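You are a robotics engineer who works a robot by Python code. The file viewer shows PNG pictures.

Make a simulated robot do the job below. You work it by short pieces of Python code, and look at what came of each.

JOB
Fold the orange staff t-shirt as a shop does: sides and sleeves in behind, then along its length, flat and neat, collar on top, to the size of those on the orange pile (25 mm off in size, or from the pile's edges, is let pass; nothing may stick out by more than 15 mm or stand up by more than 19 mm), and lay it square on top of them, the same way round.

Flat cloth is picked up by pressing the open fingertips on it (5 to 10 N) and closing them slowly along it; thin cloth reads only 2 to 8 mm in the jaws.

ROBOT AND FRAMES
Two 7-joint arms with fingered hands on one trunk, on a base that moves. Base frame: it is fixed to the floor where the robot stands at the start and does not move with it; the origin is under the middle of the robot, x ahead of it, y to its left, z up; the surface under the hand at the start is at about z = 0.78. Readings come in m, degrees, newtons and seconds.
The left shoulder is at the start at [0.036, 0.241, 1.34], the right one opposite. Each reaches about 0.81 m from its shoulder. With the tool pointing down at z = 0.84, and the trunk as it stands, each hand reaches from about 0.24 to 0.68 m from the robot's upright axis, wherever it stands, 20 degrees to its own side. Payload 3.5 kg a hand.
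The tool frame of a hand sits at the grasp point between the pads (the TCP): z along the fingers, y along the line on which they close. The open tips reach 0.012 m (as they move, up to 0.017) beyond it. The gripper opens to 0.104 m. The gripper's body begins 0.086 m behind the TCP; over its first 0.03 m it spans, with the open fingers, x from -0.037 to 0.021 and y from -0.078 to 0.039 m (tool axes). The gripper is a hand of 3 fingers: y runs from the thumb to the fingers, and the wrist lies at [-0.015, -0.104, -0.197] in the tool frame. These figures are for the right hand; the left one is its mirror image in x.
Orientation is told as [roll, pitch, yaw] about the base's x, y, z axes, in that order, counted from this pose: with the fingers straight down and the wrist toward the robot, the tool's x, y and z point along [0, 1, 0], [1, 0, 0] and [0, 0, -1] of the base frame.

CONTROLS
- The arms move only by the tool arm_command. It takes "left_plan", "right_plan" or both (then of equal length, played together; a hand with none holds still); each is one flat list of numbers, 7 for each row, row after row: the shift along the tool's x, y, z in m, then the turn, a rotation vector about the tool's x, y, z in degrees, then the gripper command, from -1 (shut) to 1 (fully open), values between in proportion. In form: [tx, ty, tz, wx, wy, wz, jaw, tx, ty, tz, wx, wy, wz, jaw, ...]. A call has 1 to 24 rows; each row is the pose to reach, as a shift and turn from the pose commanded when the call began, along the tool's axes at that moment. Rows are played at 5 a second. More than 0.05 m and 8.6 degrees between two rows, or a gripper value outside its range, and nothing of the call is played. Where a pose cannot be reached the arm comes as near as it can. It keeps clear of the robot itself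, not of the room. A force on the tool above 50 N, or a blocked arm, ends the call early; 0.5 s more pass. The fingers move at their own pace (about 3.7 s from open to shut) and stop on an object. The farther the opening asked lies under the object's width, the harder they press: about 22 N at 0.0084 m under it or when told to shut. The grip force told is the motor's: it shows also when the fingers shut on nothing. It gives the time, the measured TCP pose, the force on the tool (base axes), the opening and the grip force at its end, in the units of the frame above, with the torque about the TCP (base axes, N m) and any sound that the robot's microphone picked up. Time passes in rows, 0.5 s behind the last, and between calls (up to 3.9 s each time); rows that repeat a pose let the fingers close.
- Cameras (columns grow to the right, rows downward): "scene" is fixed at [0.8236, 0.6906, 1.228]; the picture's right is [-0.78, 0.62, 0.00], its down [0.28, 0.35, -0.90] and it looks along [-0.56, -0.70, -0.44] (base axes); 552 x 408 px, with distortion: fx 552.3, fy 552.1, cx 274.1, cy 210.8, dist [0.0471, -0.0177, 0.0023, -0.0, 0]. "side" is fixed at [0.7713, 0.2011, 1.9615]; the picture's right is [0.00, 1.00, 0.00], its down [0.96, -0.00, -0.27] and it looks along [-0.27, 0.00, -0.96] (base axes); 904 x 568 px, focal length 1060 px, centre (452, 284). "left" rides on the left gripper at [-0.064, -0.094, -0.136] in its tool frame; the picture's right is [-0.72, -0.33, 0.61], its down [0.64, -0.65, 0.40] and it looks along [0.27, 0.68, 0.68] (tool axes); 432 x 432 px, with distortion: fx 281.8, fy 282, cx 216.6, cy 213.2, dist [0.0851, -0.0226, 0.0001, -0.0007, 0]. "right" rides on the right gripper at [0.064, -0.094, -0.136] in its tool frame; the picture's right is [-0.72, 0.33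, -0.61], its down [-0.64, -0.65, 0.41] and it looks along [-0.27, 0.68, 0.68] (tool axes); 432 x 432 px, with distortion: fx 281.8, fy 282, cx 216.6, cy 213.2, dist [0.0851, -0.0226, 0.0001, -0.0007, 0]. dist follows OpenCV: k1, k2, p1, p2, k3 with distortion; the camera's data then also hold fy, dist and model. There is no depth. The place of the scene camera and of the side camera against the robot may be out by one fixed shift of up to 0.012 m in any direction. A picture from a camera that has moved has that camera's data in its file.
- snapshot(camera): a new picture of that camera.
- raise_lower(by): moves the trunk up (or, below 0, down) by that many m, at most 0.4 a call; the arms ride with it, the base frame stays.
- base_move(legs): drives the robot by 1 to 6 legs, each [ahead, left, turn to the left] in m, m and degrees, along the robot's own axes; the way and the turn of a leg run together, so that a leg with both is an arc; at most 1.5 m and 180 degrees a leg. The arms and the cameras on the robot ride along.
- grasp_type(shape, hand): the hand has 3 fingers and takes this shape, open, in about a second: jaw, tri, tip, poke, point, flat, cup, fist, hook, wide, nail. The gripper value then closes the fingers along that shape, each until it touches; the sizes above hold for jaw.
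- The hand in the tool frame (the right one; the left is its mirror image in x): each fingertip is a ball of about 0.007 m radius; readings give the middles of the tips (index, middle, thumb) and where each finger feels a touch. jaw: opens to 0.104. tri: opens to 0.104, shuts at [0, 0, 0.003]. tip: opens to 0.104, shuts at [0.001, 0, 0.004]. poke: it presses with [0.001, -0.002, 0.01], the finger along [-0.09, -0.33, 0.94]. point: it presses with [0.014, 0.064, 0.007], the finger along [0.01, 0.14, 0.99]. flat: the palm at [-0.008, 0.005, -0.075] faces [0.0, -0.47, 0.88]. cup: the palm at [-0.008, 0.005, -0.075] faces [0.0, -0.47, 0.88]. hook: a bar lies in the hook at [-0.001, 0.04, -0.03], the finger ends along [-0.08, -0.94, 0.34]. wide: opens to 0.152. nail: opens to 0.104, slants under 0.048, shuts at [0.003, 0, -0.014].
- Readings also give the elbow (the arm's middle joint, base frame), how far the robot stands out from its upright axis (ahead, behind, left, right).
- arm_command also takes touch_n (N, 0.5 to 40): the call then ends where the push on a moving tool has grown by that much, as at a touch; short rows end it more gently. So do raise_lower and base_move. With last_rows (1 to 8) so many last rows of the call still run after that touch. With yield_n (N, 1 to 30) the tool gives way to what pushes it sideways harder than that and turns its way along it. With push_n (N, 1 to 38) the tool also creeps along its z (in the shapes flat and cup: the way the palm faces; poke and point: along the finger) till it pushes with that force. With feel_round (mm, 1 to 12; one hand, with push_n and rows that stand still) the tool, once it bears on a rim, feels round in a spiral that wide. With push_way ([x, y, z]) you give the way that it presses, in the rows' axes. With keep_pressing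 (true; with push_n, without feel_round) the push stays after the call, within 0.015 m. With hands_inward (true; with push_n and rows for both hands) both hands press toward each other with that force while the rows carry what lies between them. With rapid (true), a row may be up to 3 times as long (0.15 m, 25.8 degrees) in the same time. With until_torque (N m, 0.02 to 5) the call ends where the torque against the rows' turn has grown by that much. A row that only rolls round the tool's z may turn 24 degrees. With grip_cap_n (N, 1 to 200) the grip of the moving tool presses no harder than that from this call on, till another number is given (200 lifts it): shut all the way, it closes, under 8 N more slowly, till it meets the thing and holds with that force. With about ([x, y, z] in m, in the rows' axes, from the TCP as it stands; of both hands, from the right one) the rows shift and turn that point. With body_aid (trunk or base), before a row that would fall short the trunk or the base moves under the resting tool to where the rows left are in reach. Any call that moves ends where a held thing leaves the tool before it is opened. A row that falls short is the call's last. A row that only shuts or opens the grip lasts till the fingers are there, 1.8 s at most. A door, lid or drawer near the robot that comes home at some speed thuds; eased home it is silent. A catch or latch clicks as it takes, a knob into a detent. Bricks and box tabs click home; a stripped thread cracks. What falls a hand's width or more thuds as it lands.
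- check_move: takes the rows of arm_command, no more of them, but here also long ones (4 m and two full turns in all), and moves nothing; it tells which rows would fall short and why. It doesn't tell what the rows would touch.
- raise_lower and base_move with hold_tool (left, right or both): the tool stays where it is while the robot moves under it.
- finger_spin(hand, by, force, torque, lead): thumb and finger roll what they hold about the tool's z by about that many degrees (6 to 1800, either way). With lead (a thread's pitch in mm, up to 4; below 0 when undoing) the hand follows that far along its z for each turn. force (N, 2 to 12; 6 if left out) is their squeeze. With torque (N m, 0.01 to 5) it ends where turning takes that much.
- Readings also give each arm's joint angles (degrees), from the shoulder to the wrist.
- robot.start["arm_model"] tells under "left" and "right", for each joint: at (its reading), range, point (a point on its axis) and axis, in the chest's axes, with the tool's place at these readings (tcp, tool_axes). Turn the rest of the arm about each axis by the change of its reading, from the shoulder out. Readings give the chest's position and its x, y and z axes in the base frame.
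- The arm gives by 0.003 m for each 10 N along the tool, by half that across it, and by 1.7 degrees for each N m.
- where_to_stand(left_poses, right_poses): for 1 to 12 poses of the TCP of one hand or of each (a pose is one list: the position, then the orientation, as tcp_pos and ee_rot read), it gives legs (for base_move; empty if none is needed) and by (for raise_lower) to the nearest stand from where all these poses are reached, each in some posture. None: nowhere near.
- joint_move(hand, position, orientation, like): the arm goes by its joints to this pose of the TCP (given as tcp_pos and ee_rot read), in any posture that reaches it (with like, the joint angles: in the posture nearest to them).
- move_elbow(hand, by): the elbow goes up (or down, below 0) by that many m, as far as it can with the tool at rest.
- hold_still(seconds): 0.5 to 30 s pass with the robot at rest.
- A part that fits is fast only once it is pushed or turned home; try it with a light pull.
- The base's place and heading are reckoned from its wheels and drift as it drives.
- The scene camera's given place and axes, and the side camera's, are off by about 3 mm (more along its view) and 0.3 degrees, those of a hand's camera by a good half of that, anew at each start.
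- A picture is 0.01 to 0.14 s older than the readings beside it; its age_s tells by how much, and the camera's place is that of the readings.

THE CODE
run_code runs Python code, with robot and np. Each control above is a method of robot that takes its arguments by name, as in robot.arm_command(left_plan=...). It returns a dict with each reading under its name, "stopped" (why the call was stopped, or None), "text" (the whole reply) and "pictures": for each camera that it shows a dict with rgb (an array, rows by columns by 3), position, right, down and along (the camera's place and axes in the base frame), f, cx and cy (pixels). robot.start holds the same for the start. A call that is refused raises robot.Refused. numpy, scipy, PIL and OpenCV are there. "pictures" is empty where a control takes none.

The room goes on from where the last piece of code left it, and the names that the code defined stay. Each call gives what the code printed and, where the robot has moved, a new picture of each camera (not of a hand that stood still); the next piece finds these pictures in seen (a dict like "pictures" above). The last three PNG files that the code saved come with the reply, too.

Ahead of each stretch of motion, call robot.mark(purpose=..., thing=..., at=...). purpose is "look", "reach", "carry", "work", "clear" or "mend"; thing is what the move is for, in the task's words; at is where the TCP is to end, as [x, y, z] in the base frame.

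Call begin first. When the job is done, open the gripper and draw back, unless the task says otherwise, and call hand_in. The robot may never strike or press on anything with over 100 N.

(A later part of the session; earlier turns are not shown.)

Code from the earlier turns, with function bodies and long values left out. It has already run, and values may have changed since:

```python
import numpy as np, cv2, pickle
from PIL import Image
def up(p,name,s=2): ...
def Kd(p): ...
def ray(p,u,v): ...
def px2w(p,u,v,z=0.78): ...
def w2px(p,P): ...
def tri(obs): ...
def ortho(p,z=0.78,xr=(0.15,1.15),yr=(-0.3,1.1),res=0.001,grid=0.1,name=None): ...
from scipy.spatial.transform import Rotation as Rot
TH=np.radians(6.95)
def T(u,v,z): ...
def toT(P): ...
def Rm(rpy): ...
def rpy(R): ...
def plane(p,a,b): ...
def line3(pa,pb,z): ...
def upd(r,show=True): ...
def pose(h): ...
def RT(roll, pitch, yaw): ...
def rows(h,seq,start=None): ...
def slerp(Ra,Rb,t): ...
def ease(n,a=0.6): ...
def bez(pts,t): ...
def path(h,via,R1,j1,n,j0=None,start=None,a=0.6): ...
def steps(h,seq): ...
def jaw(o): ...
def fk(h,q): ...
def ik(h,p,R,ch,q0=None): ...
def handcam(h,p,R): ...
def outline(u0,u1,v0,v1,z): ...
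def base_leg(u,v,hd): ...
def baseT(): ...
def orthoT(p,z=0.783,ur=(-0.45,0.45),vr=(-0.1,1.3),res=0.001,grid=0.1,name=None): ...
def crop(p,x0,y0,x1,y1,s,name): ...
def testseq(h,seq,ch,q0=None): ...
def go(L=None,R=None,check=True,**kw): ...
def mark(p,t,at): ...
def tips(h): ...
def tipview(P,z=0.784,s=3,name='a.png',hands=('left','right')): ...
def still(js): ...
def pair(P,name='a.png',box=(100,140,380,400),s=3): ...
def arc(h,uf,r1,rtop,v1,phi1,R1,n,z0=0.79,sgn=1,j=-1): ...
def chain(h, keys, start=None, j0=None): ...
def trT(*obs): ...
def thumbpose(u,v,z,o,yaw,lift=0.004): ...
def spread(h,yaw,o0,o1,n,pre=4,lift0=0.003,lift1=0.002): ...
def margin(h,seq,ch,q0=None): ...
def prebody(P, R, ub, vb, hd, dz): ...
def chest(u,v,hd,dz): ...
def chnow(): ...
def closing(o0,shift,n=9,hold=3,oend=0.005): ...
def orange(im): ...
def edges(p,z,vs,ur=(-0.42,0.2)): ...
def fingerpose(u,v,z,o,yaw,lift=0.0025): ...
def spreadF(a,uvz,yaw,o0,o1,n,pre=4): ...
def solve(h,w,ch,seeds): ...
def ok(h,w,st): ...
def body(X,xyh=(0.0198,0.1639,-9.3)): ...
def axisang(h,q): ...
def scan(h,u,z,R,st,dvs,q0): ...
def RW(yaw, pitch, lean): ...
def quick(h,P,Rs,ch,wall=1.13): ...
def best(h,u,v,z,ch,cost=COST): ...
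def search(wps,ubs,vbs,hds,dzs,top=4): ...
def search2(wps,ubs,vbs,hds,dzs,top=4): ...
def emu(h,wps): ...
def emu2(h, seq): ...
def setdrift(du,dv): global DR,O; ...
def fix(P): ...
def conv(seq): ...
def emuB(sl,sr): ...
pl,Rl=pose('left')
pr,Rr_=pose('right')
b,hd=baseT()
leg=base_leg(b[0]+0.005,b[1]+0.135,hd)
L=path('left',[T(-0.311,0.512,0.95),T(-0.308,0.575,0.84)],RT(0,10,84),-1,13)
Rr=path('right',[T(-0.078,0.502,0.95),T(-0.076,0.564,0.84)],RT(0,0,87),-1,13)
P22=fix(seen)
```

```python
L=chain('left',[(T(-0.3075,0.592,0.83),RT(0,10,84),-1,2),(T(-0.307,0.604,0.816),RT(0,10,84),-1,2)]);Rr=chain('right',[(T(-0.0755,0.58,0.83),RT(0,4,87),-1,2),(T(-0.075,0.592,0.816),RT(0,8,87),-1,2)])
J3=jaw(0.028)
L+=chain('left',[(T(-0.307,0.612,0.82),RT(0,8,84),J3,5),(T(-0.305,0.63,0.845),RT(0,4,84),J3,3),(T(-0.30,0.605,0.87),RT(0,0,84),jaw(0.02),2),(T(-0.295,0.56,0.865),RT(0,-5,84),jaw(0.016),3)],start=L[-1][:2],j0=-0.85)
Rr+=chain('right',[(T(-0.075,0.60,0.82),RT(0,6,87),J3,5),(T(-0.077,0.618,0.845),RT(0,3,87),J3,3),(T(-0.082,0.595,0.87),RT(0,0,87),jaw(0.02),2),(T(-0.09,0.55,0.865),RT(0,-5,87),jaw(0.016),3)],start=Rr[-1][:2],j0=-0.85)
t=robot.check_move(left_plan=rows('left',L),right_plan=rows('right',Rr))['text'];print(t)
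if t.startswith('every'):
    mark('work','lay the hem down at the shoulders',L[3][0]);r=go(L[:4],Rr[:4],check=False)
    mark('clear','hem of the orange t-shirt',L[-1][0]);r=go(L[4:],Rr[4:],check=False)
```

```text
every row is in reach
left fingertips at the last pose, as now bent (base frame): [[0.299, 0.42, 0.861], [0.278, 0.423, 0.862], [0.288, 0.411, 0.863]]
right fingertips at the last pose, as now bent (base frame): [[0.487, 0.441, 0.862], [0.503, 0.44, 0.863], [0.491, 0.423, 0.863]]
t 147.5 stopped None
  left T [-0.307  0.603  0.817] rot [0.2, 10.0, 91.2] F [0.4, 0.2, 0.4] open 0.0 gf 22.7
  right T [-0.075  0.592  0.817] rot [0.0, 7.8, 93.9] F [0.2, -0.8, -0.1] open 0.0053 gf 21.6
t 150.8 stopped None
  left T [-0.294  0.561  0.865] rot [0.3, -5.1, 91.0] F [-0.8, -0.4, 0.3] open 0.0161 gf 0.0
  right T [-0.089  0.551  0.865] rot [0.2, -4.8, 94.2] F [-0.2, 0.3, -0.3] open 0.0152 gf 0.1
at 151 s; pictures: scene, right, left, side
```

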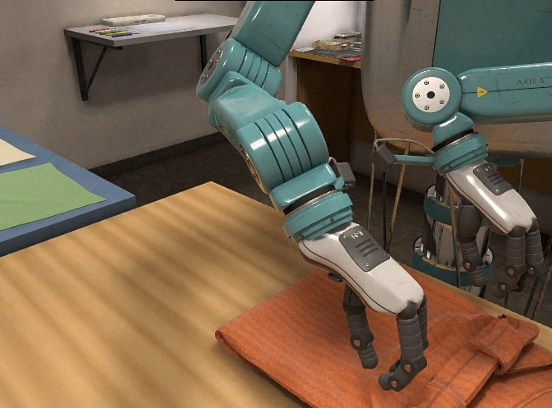

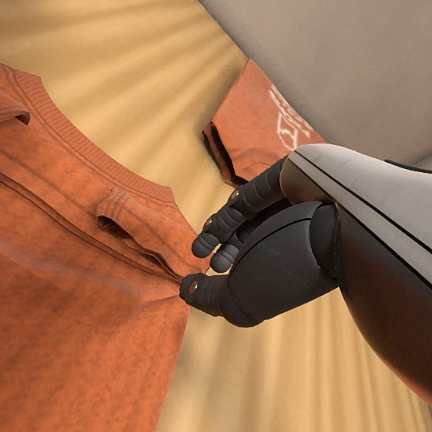

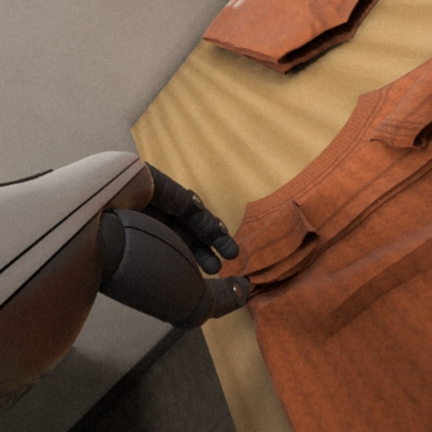

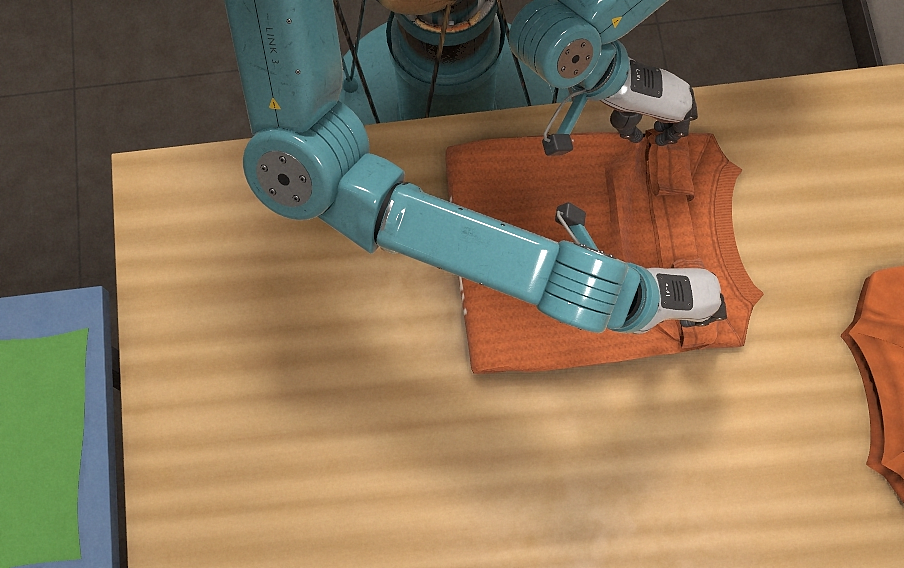

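```python
P23=fix(seen)
Image.fromarray(np.hstack([orthoT(P23[c],z=0.80,vr=(0.45,0.72),ur=(-0.37,-0.02),res=0.0005,grid=0.05) for c in ('side','left','right')])).save('c.png')
crop(P23['scene'],380,290,552,408,7,'b.png')
pair(P23,box=(170,80,432,400))
for uv in ((446,147),(461,280),(464,312),(471,371)):print(toT(px2w(P23['side'],*uv,0.79)))
```

```text
[-0.341  0.336  0.79 ]
[-0.175  0.334  0.79 ]
[-0.137  0.332  0.79 ]
[-0.069  0.332  0.79 ]
at 151 s; pictures: c.png, b.png, a.png
```

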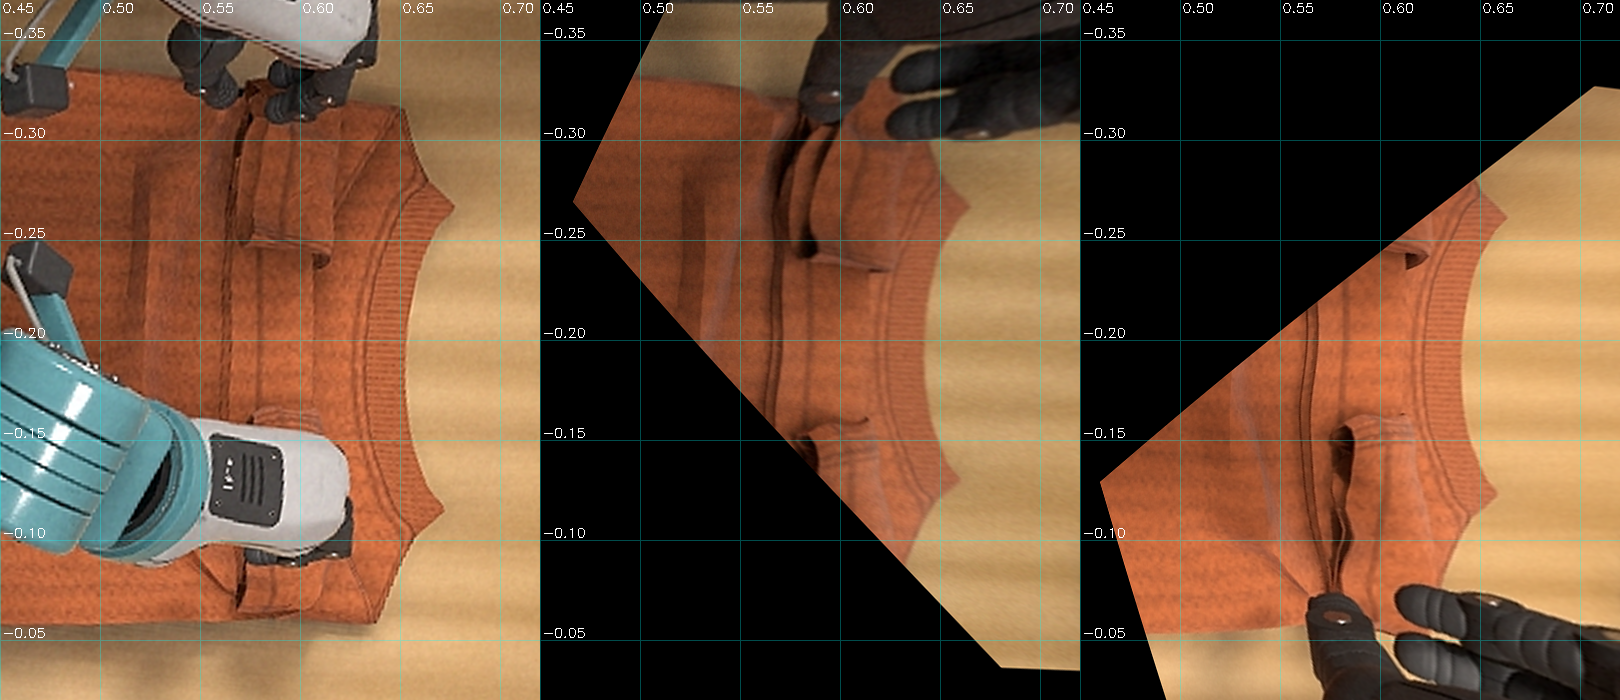

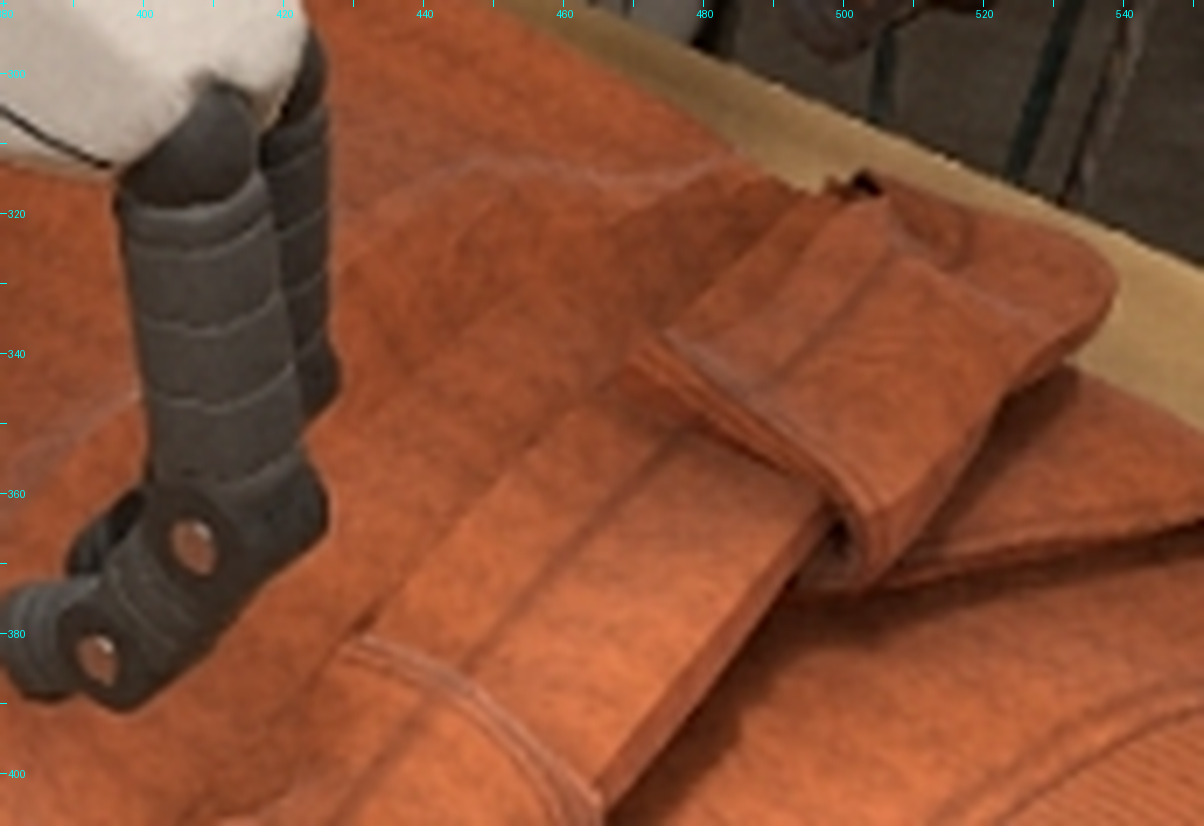

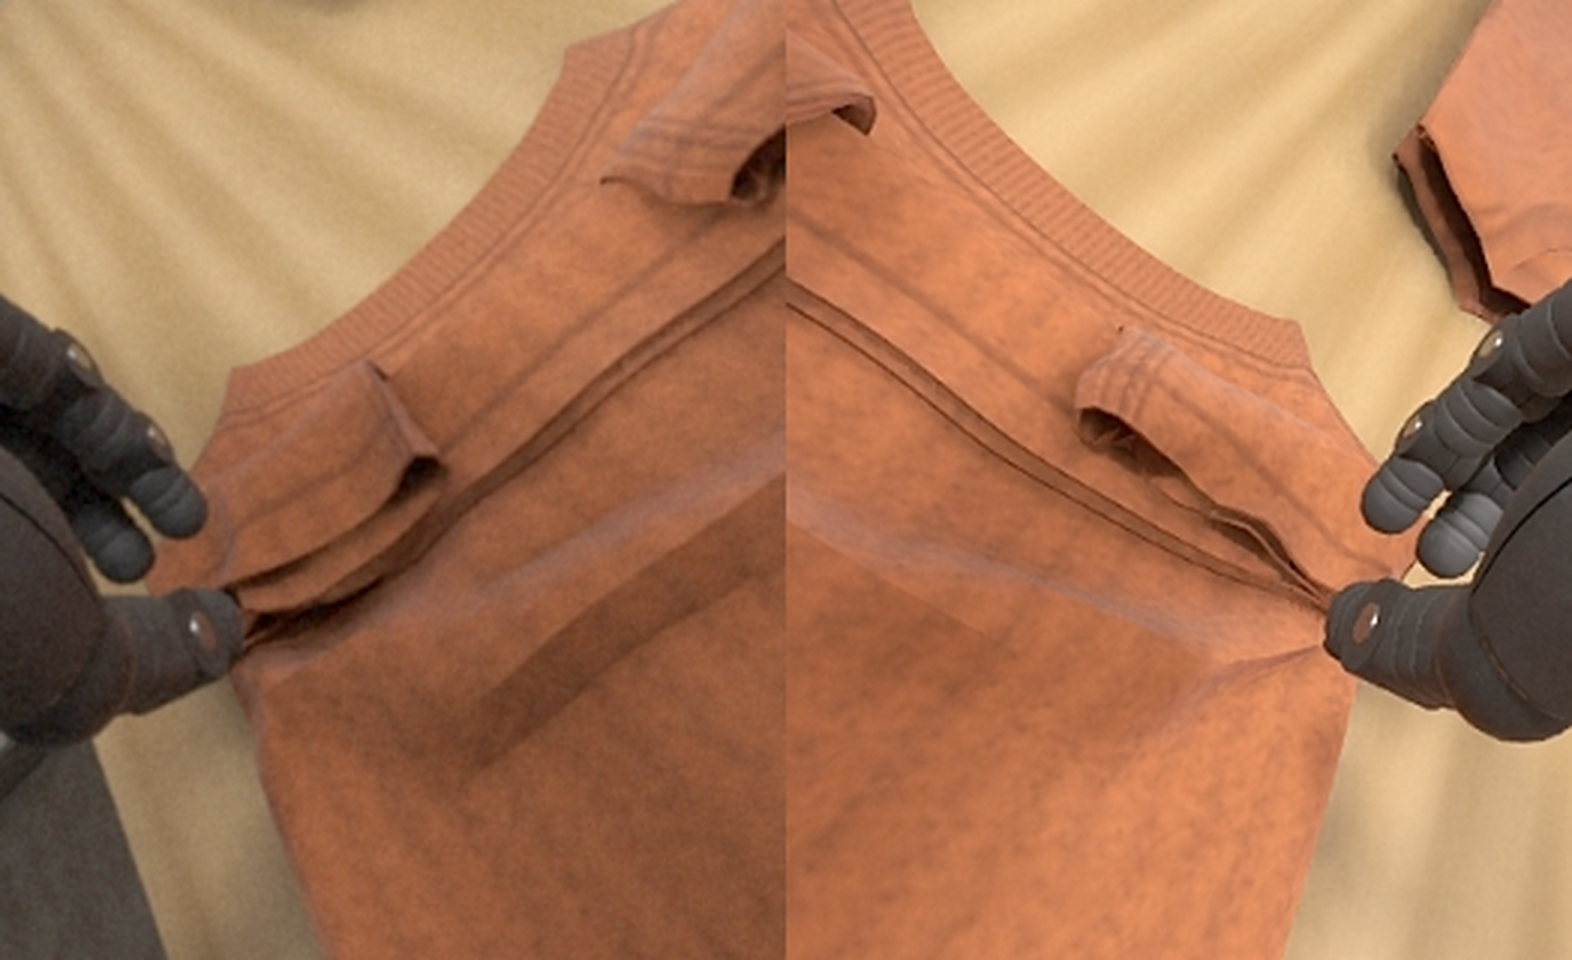

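```python
aL=thumbpose(-0.297,0.524,0.802,0.014,85,0.003);aR=thumbpose(-0.096,0.520,0.800,0.014,88,0.003)
L=path('left',[aL[0]+[0,0,0.03],aL[0]],aL[1],aL[2],6);Rr=path('right',[aR[0]+[0,0,0.03],aR[0]],aR[1],aR[2],6)
mark('work','smooth the hem flat',T(-0.292,0.583,0.80))
r=go(L,Rr)
L=spread('left',85,0.014,0.104,19,pre=4);Rr=spread('right',88,0.014,0.104,19,pre=4)
r=go(L,Rr,push_n=4)
for h in ('left','right'):print([toT(t).round(4) for t in tips(h)])
```

```text
t 152.5 stopped None
  left T [-0.296  0.538  0.807] rot [-0.4, -8.1, 92.0] F [0.4, -0.1, 0.8] open 0.0152 gf 0.1
  right T [-0.096  0.533  0.805] rot [-0.1, -8.2, 94.7] F [-0.3, 0.2, 1.4] open 0.0143 gf 0.0
t 157.9 stopped None
  left T [-0.292  0.583  0.798] rot [0.2, -1.7, 91.9] F [-0.1, -0.9, 0.9] open 0.0945 gf 0.0
  right T [-0.094  0.579  0.798] rot [-0.2, -1.5, 95.0] F [0.1, -0.7, 1.7] open 0.0942 gf 0.1
[array([-0.281,  0.642,  0.797]), array([-0.298,  0.649,  0.798]), array([-0.297,  0.52 ,  0.798])]
[array([-0.098,  0.638,  0.796]), array([-0.081,  0.638,  0.795]), array([-0.097,  0.517,  0.796])]
at 158 s; pictures: scene, right, left, side
```

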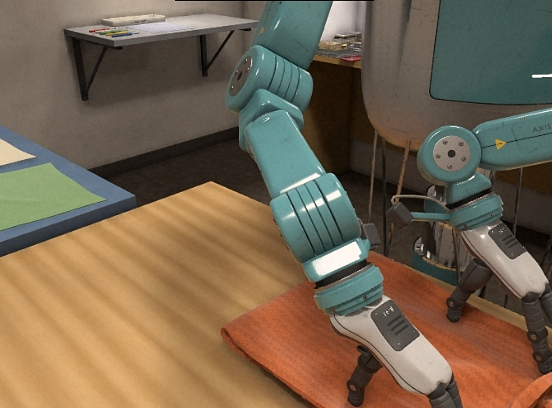

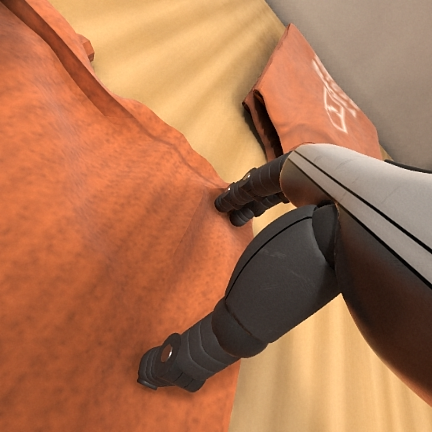

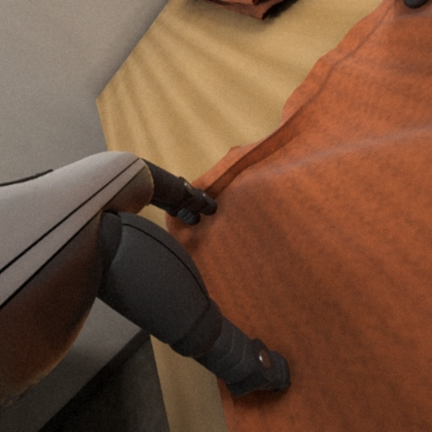

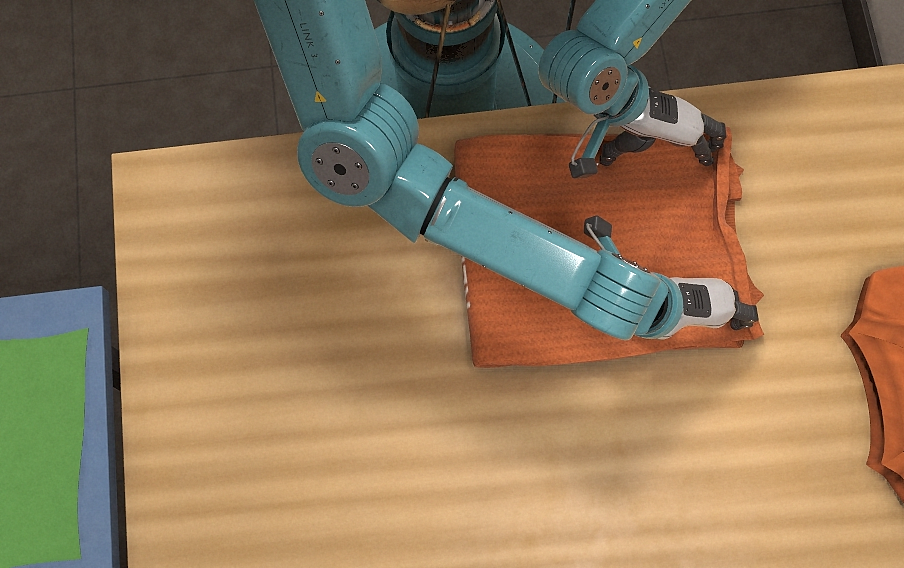

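```python
P24=fix(seen)
orthoT(P24['side'],z=0.795,vr=(0.25,0.8),ur=(-0.42,0.0),res=0.0005,grid=0.05,name='c.png')
crop(P24['side'],660,110,790,360,5,'b.png')
pair(P24,box=(140,0,432,330))
for uv in ((455,143),(462,265),(467,305),(475,365)):print(toT(px2w(P24['side'],*uv,0.79)))
```

```text
[-0.345  0.348  0.79 ]
[-0.193  0.337  0.79 ]
[-0.145  0.337  0.79 ]
[-0.075  0.337  0.79 ]
at 158 s; pictures: c.png, b.png, a.png
```

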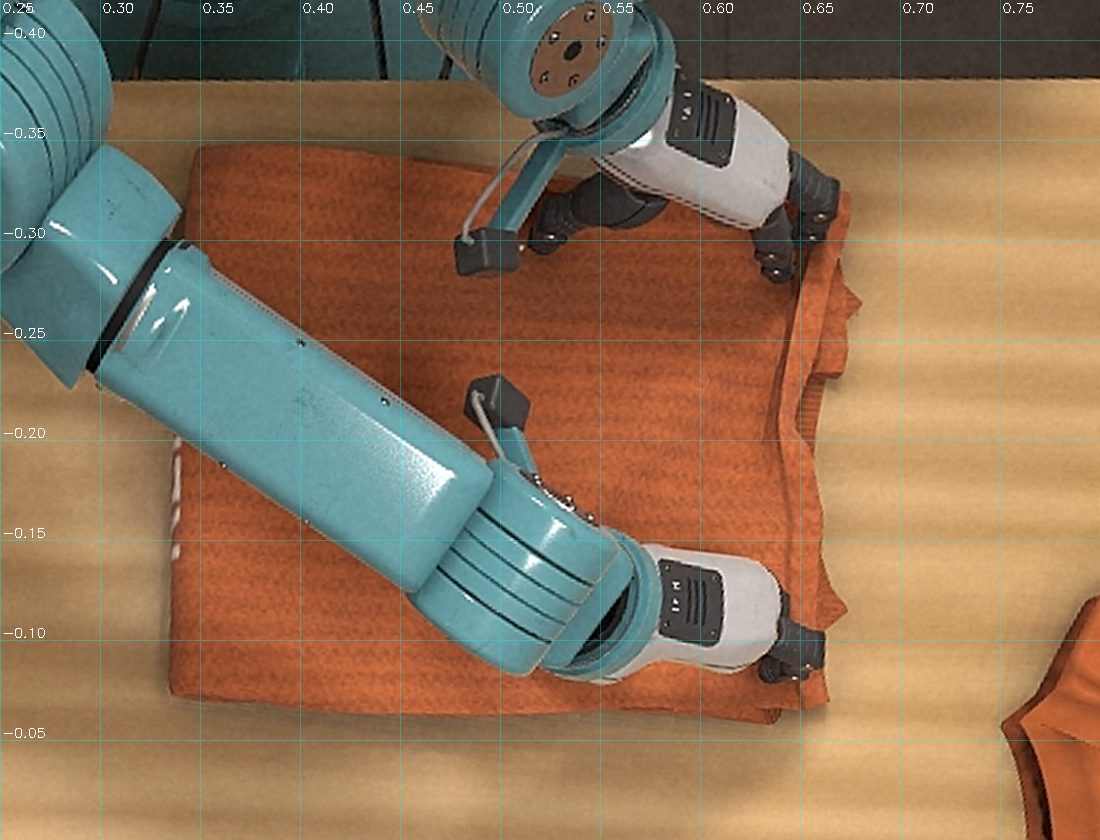

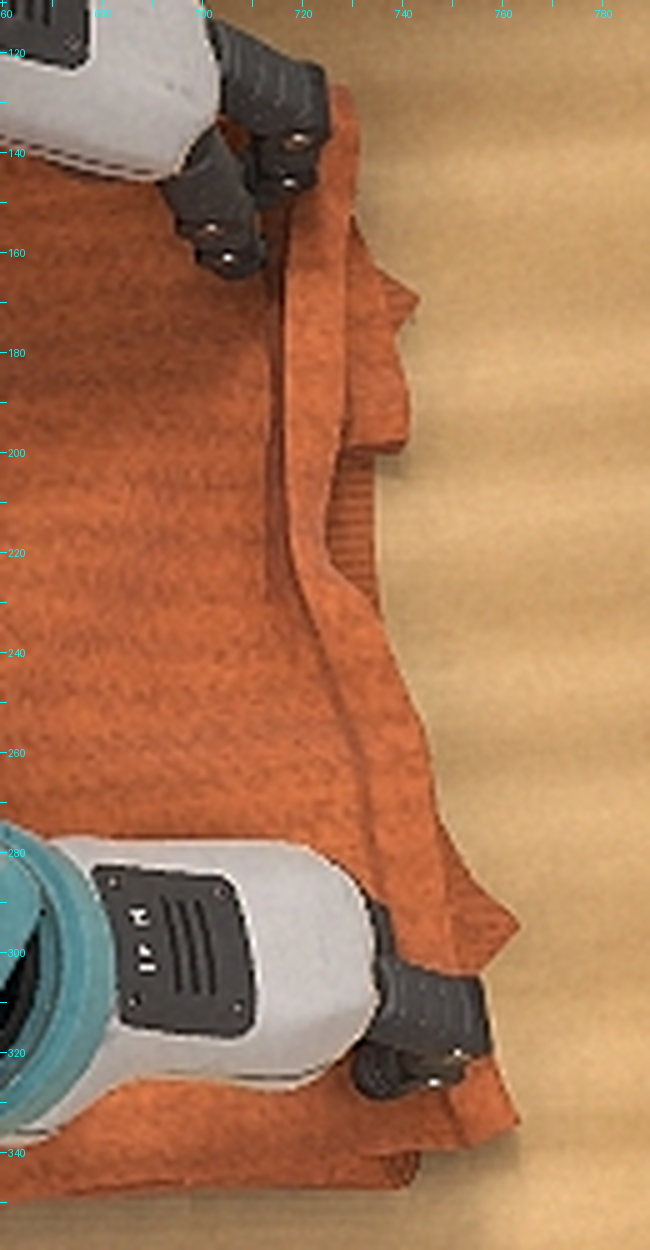

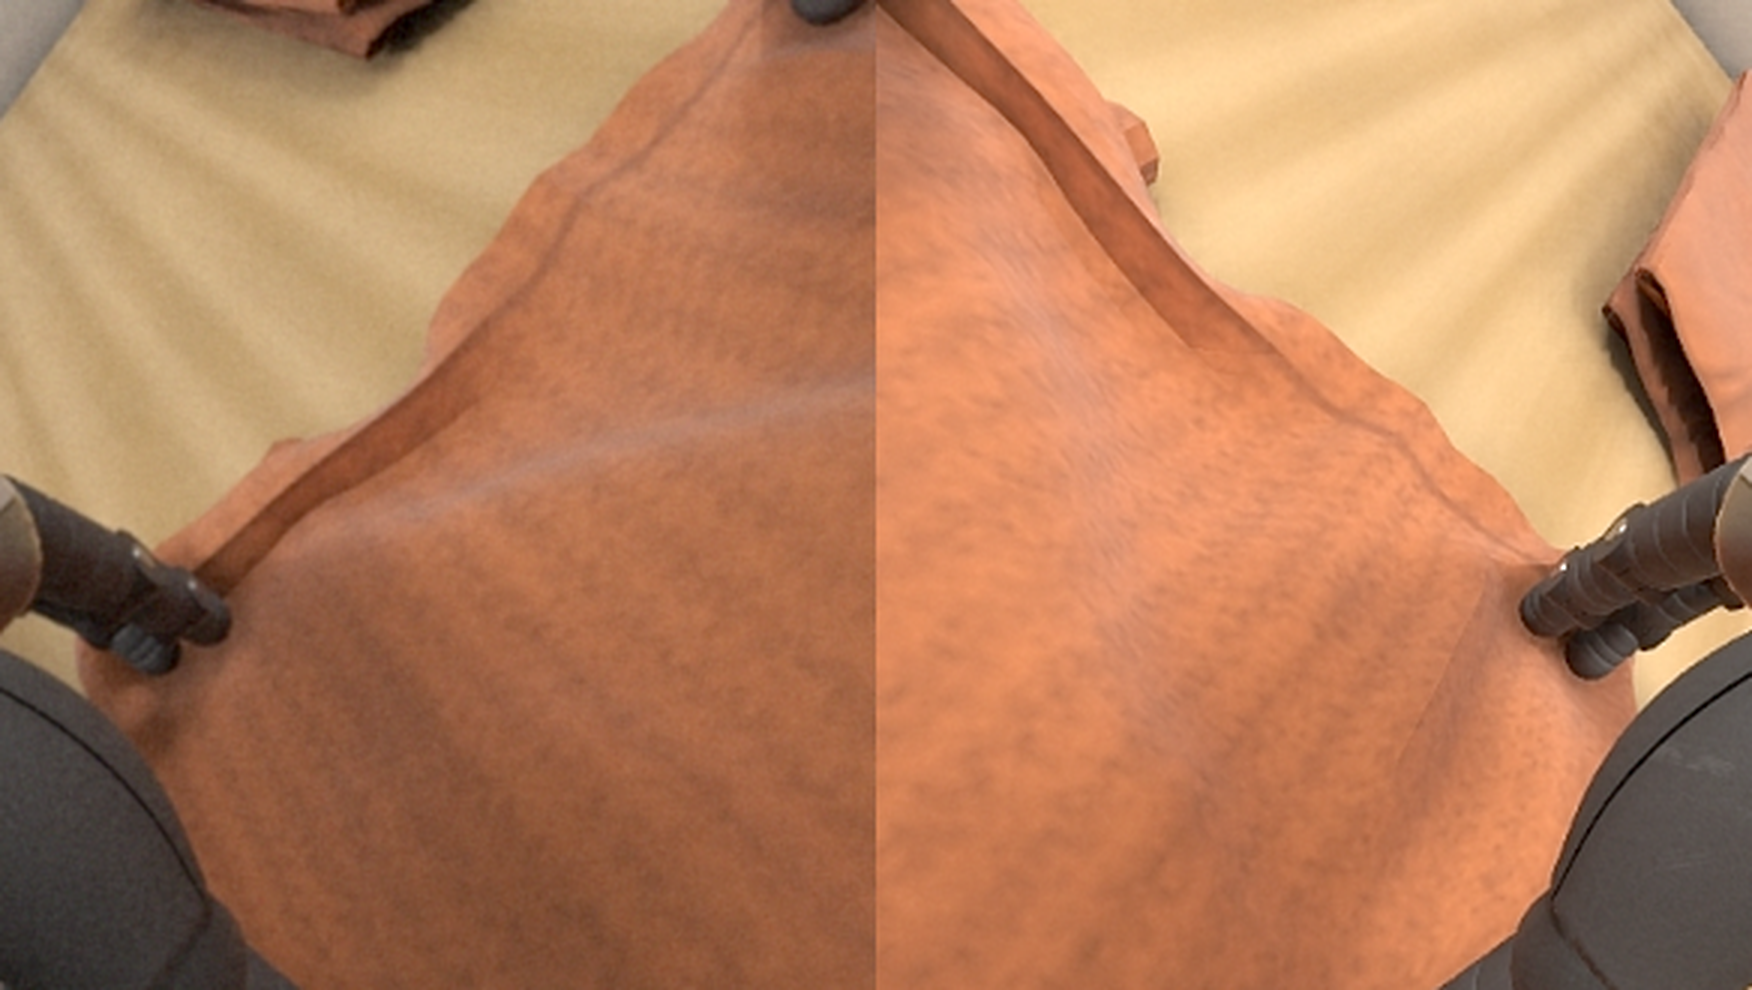

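```python
pl,Rl=pose('left');pr,Rr_=pose('right')
L=path('left',[pl+[0,0,0.04],T(-0.29,0.575,0.865)],RT(0,0,85),jaw(0.07),6,j0=jaw(0.1));Rr=path('right',[pr+[0,0,0.04],T(-0.095,0.56,0.865)],RT(0,0,88),jaw(0.07),6,j0=jaw(0.1))
mark('clear','hem of the orange t-shirt',L[-1][0])
r=go(L,Rr)
```

```text
t 160.9 stopped None
  left T [-0.289  0.575  0.865] rot [0.0, -0.2, 91.9] F [-0.3, -0.3, -0.3] open 0.0657 gf 0.1
  right T [-0.095  0.56   0.864] rot [0.1, -0.4, 94.9] F [-0.2, 0.7, -1.0] open 0.0698 gf 0.1
at 161 s; pictures: scene, right, left, side
```

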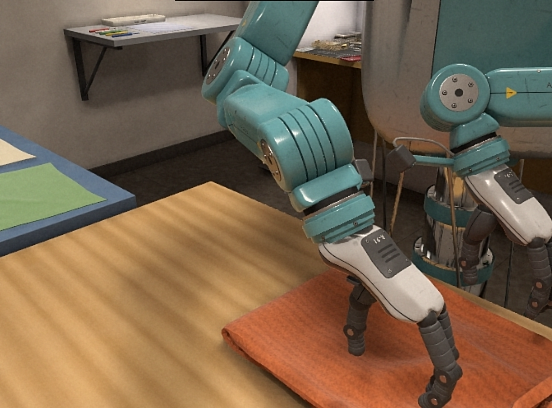

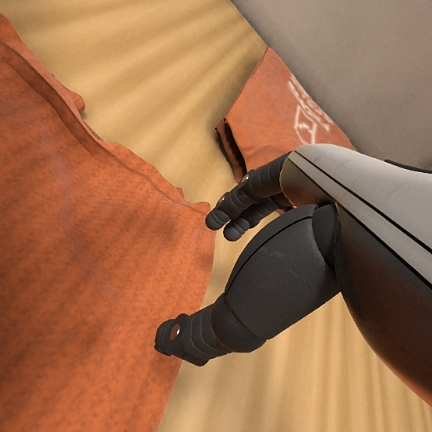

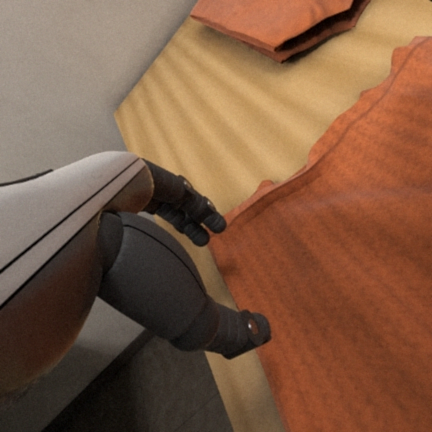

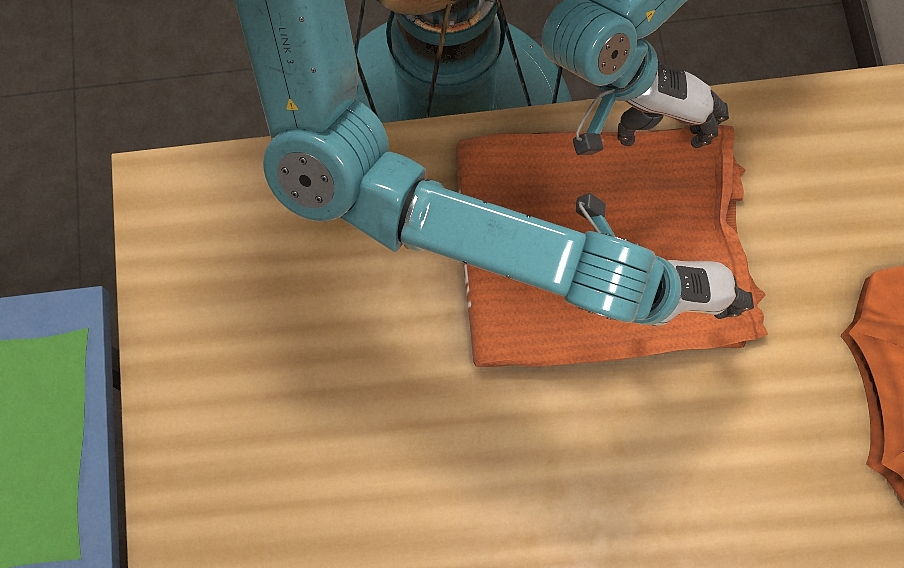

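```python
P25=fix(seen)
orthoT(P25['side'],z=0.795,vr=(0.25,0.8),ur=(-0.42,0.0),res=0.0005,grid=0.05,name='c.png')
Image.fromarray(np.hstack([orthoT(P25[c],z=0.80,vr=(0.56,0.74),ur=(-0.36,-0.03),res=0.0004,grid=0.02) for c in ('side','left','right')])).save('b.png')
pair(P25,box=(170,20,432,300))
for uv in ((457,143),(463,265),(468,305),(476,365),(746,171),(765,294),(733,127),(767,335)):print(toT(px2w(P25['side'],*uv,0.79)))
```

```text
[-0.345  0.35   0.79 ]
[-0.193  0.338  0.79 ]
[-0.145  0.338  0.79 ]
[-0.075  0.338  0.79 ]
[-0.268  0.685  0.79 ]
[-0.117  0.677  0.79 ]
[-0.325  0.681  0.79 ]
[-0.069  0.67   0.79 ]
at 161 s; pictures: c.png, b.png, a.png
```

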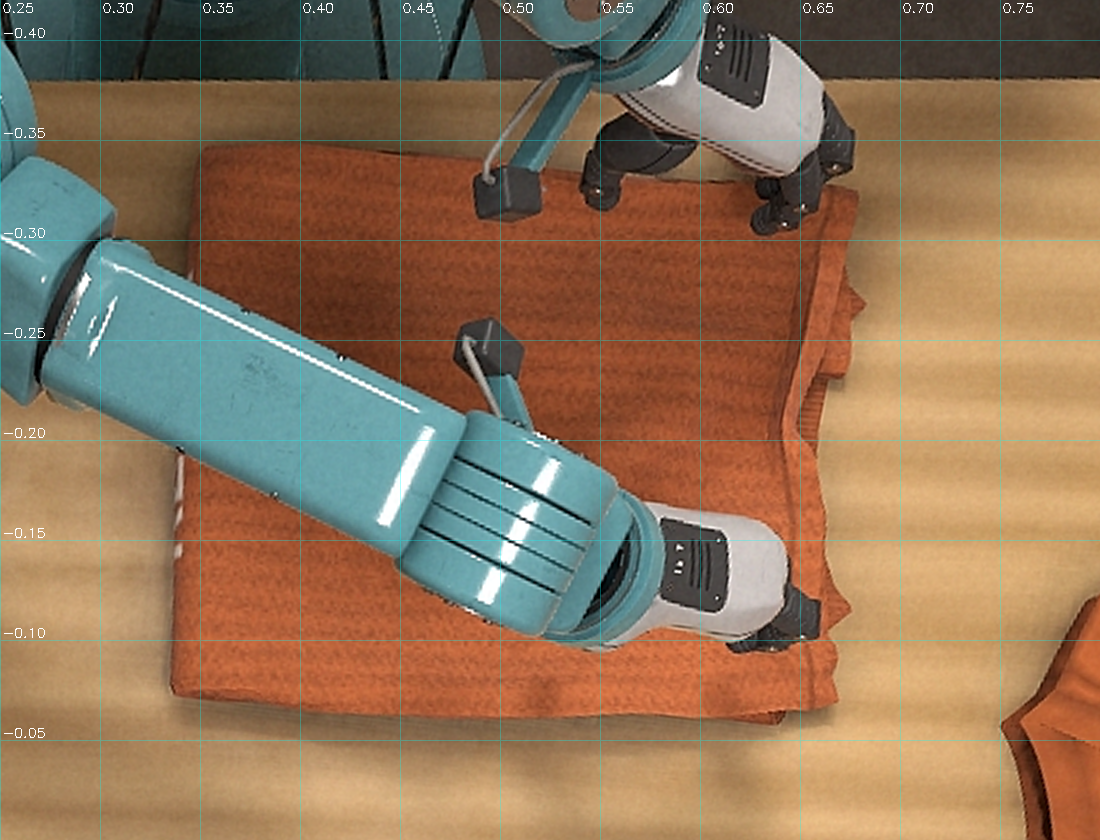

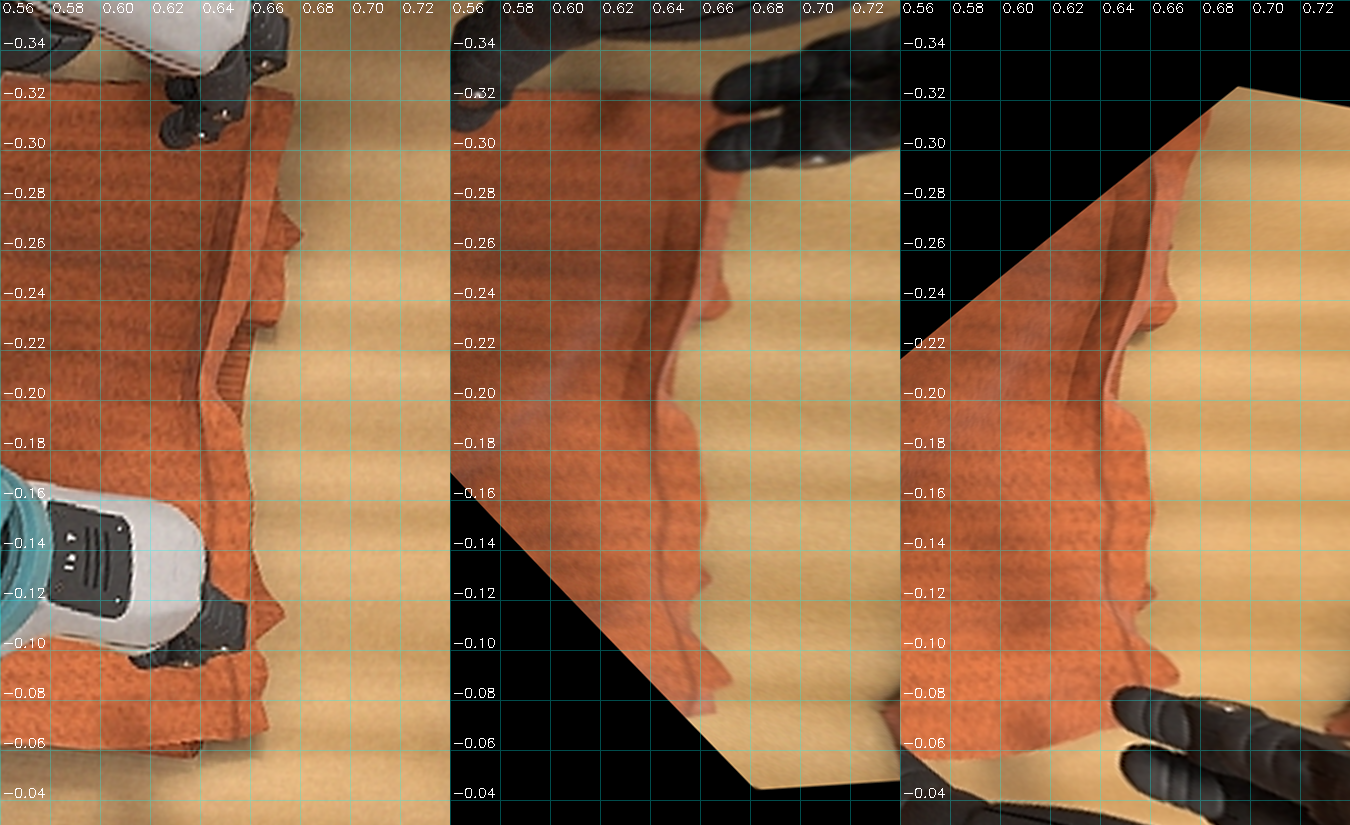

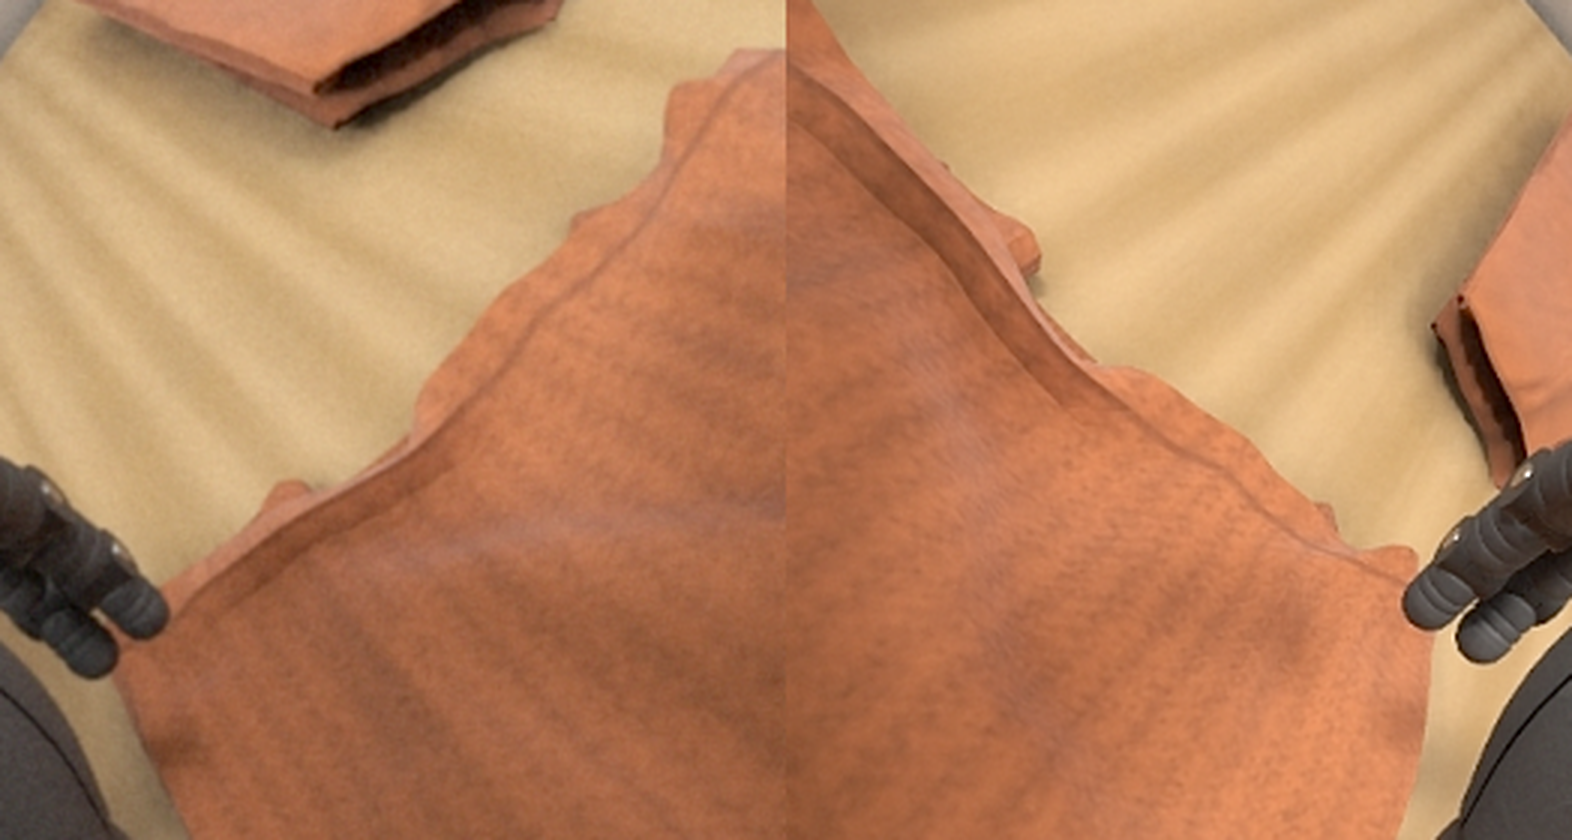

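```python
def chest(u,v,hd,dz):
    fw=np.polyval(np.polyfit([0,-0.06,-0.17],[0.016,0.026,0.056],2),dz);pit=np.polyval(np.polyfit([0,-0.06,-0.17],[2.57,4.32,8.97],2),dz)
    Rz=Rot.from_euler('z',TH+np.radians(hd)).as_matrix();b=T(u,v,0)
    return b+Rz@np.array([fw,0,1.3414+dz]),Rz@Rot.from_euler('y',pit,degrees=True).as_matrix()
print(chest(*baseT()[0],baseT()[1],-0.06)[0],chnow()[0])
def lay(z): return 0.757+(0.345-(z-0.812))+0.012*np.clip((1.157-z)/0.1,0,1)
uL,uR=-0.098,0.125
for zs in (1.05,1.01,0.97):
    print('split',zs,round(lay(zs),3))
    for dz in ((-0.06,),(-0.17,)):
        search([(uL,uR,0.74,1.18),(uL,uR,lay(1.1),1.1),(uL,uR,lay(zs),zs)],[-0.59],np.arange(0.46,0.8,0.02),(28,33,38),dz,top=2)
    search([(uL,uR,lay(zs),zs),(uL,uR,lay(0.9),0.9),(uL,uR,1.096,0.83)],[-0.59],np.arange(0.7,0.9,0.01),(28,33,38,43),(-0.17,),top=3)
```

```text
[0.02  0.207 1.281] [0.018 0.207 1.285]
split 1.05 0.876
(np.float64(7.4), (-0.59, 0.62, 28.0, -0.06), [(90, 25, 20), (80, -15, 10), (90, 15, 10), (70, -15, 10), (90, 15, 0), (70, -15, 20)])
(np.float64(8.6), (-0.59, 0.58, 33.0, -0.06), [(80, 25, 20), (80, -15, 10), (80, 15, 10), (80, -25, 10), (80, 0, 10), (70, -25, 20)])
(np.float64(6.3), (-0.59, 0.54, 33.0, -0.17), [(90, 25, 20), (80, -15, 10), (80, 15, 10), (80, -25, 10), (90, 15, 0), (70, -25, 10)])
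(np.float64(6.6), (-0.59, 0.56, 33.0, -0.17), [(80, 25, 20), (80, -15, 10), (80, 15, 10), (80, -15, 10), (80, 15, 0), (70, -15, 10)])
(np.float64(120.3), (-0.59, 0.73, 28.0, -0.17), [(90, 25, 10), (80, -15, 0), (90, 0, 0), (70, -15, 20), (90, 0, 0), None])
(np.float64(120.3), (-0.59, 0.74, 28.0, -0.17), [(80, 25, 10), (90, 0, 10), (90, 0, 0), (70, -15, 20), (90, 0, 0), None])
(np.float64(120.3), (-0.59, 0.77, 28.0, -0.17), [(90, 25, 20), (90, 0, 10), (80, 0, 0), (70, -15, 10), (90, 0, 0), None])
split 1.01 0.916
(np.float64(11.0), (-0.59, 0.62, 33.0, -0.06), [(80, 25, 30), (80, -15, 0), (80, 25, 10), (80, -15, 10), (80, 0, 10), (60, -15, 20)])
(np.float64(12.2), (-0.59, 0.66, 28.0, -0.06), [(70, 25, 30), (80, 0, 10), (90, 25, 10), (80, -15, 10), (90, 15, 0), (60, -25, 10)])
(np.float64(7.7), (-0.59, 0.56, 33.0, -0.17), [(80, 25, 20), (80, -15, 10), (80, 15, 10), (80, -15, 10), (80, 0, 0), (70, -35, 10)])
(np.float64(8.7), (-0.59, 0.6, 28.0, -0.17), [(70, 25, 20), (80, -15, 10), (80, 25, 10), (80, -15, 10), (80, 15, 0), (70, -15, 20)])
(np.float64(10.3), (-0.59, 0.75, 38.0, -0.17), [(90, 25, 30), (90, 0, 0), (80, 15, 10), (80, -15, 10), (80, 0, 10), (60, -15, 20)])
(np.float64(10.4), (-0.59, 0.76, 38.0, -0.17), [(80, 25, 30), (90, 0, 0), (90, 25, 10), (80, 0, 10), (90, 15, 10), (60, -25, 10)])
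(np.float64(11.0), (-0.59, 0.78, 33.0, -0.17), [(70, 25, 20), (80, 0, 0), (90, 15, 10), (80, -15, 10), (90, 15, 0), (60, -25, 20)])
split 0.97 0.956
(np.float64(120.4), (-0.59, 0.58, 28.0, -0.06), [(90, 25, 10), (80, -15, 10), (80, 15, 0), (70, -25, 10), (90, 0, 0), None])
(np.float64(120.6), (-0.59, 0.6, 28.0, -0.06), [(90, 25, 20), (80, -15, 10), (80, 0, 10), (70, -15, 10), (90, 0, 0), None])
(np.float64(10.3), (-0.59, 0.6, 33.0, -0.17), [(80, 25, 30), (80, -15, 0), (90, 25, 10), (90, -15, 10), (90, 0, 0), (70, -25, 20)])
(np.float64(10.5), (-0.59, 0.64, 28.0, -0.17), [(80, 25, 30), (90, -15, 10), (80, 25, 10), (80, -15, 10), (90, 15, 0), (70, -35, 10)])
(np.float64(8.7), (-0.59, 0.76, 38.0, -0.17), [(90, 25, 20), (80, 0, 0), (90, 25, 10), (80, 0, 10), (90, 15, 10), (60, -25, 10)])
(np.float64(9.8), (-0.59, 0.75, 38.0, -0.17), [(90, 25, 20), (80, 0, 0), (80, 15, 10), (80, -15, 10), (80, 0, 10), (60, -15, 20)])
(np.float64(10.2), (-0.59, 0.75, 43.0, -0.17), [(90, 25, 30), (90, 0, 0), (90, 25, 20), (80, -15, 0), (90, 15, 20), (70, -25, 10)])
at 161 s; pictures: none, as the robot has not moved
```

```python
S1=(-0.605,0.16,38,-0.06)
def seqF2(S1,S2,S3,oL,oR):
    sl=[];sr=[]
    def add(st,ul,ur,v,z,a,b): sl.append((st,T(ul,v,z),RW(*a)));sr.append((st,T(ur,v-0.004,z),RW(*b)))
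    add(S1,-0.321,-0.098,0.365,0.85,(85,-7,0),(88,-7,0))
    add(S1,-0.321,-0.098,0.365,0.797,(85,-12,0),(88,-12,0))
    for t in (0.15,0.35,0.55,0.8,1):
        add(S1,-0.321+0.2*t*t,-0.098+0.2*t*t,0.365+0.0*t,0.797+0.39*t,np.array((85,-12,0))*(1-t)+np.array(oL[0])*t,np.array((88,-12,0))*(1-t)+np.array(oR[0])*t)
    add(S2,uL,uR,0.74,1.18,oL[0],oR[0])
    for t in (0.33,0.66,1):
        z=1.18-0.18*t;add(S2,uL,uR,lay(z),z,np.array(oL[0])*(1-t)+np.array(oL[1])*t,np.array(oR[0])*(1-t)+np.array(oR[1])*t)
    for t in (0.33,0.66,1):
        add(tuple(np.array(S2)*(1-t)+np.array(S3)*t),uL,uR,lay(1.0),1.0,oL[1],oR[1])
    for t in (0.25,0.5,0.75,1):
        z=1.0-0.172*t;add(S3,uL,uR,lay(z),z,np.array(oL[1])*(1-t)+np.array(oL[2])*t,np.array(oR[1])*(1-t)+np.array(oR[2])*t)
    return sl,sr
for S2,S3,oL,oR in (((-0.59,0.57,34,-0.17),(-0.59,0.77,34,-0.17),[(80,22,18),(80,20,18),(80,10,10)],[(80,-15,10),(75,-20,14),(65,-20,18)]),
                    ((-0.59,0.59,34,-0.06),(-0.59,0.77,34,-0.17),[(80,22,18),(80,20,18),(80,10,10)],[(80,-15,10),(72,-20,16),(65,-20,18)]),
                    ((-0.59,0.56,38,-0.17),(-0.59,0.755,38,-0.17),[(80,22,22),(80,20,22),(80,10,12)],[(82,-12,8),(75,-20,12),(68,-20,16)])):
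    print(S2,S3,emuB(*seqF2(S1,S2,S3,oL,oR)))
```

```text
(-0.59, 0.57, 34, -0.17) (-0.59, 0.77, 34, -0.17) every row is in reach
(-0.59, 0.59, 34, -0.06) (-0.59, 0.77, 34, -0.17) right hand would fall short: row 11 (row 11: the arm is stretched; short by 0.033 m and 2.0 degrees; another posture of the arm reaches the last pose; with body_aid the robot looks for a place from wh
(-0.59, 0.56, 38, -0.17) (-0.59, 0.755, 38, -0.17) every row is in reach
at 161 s; pictures: scene, side
```

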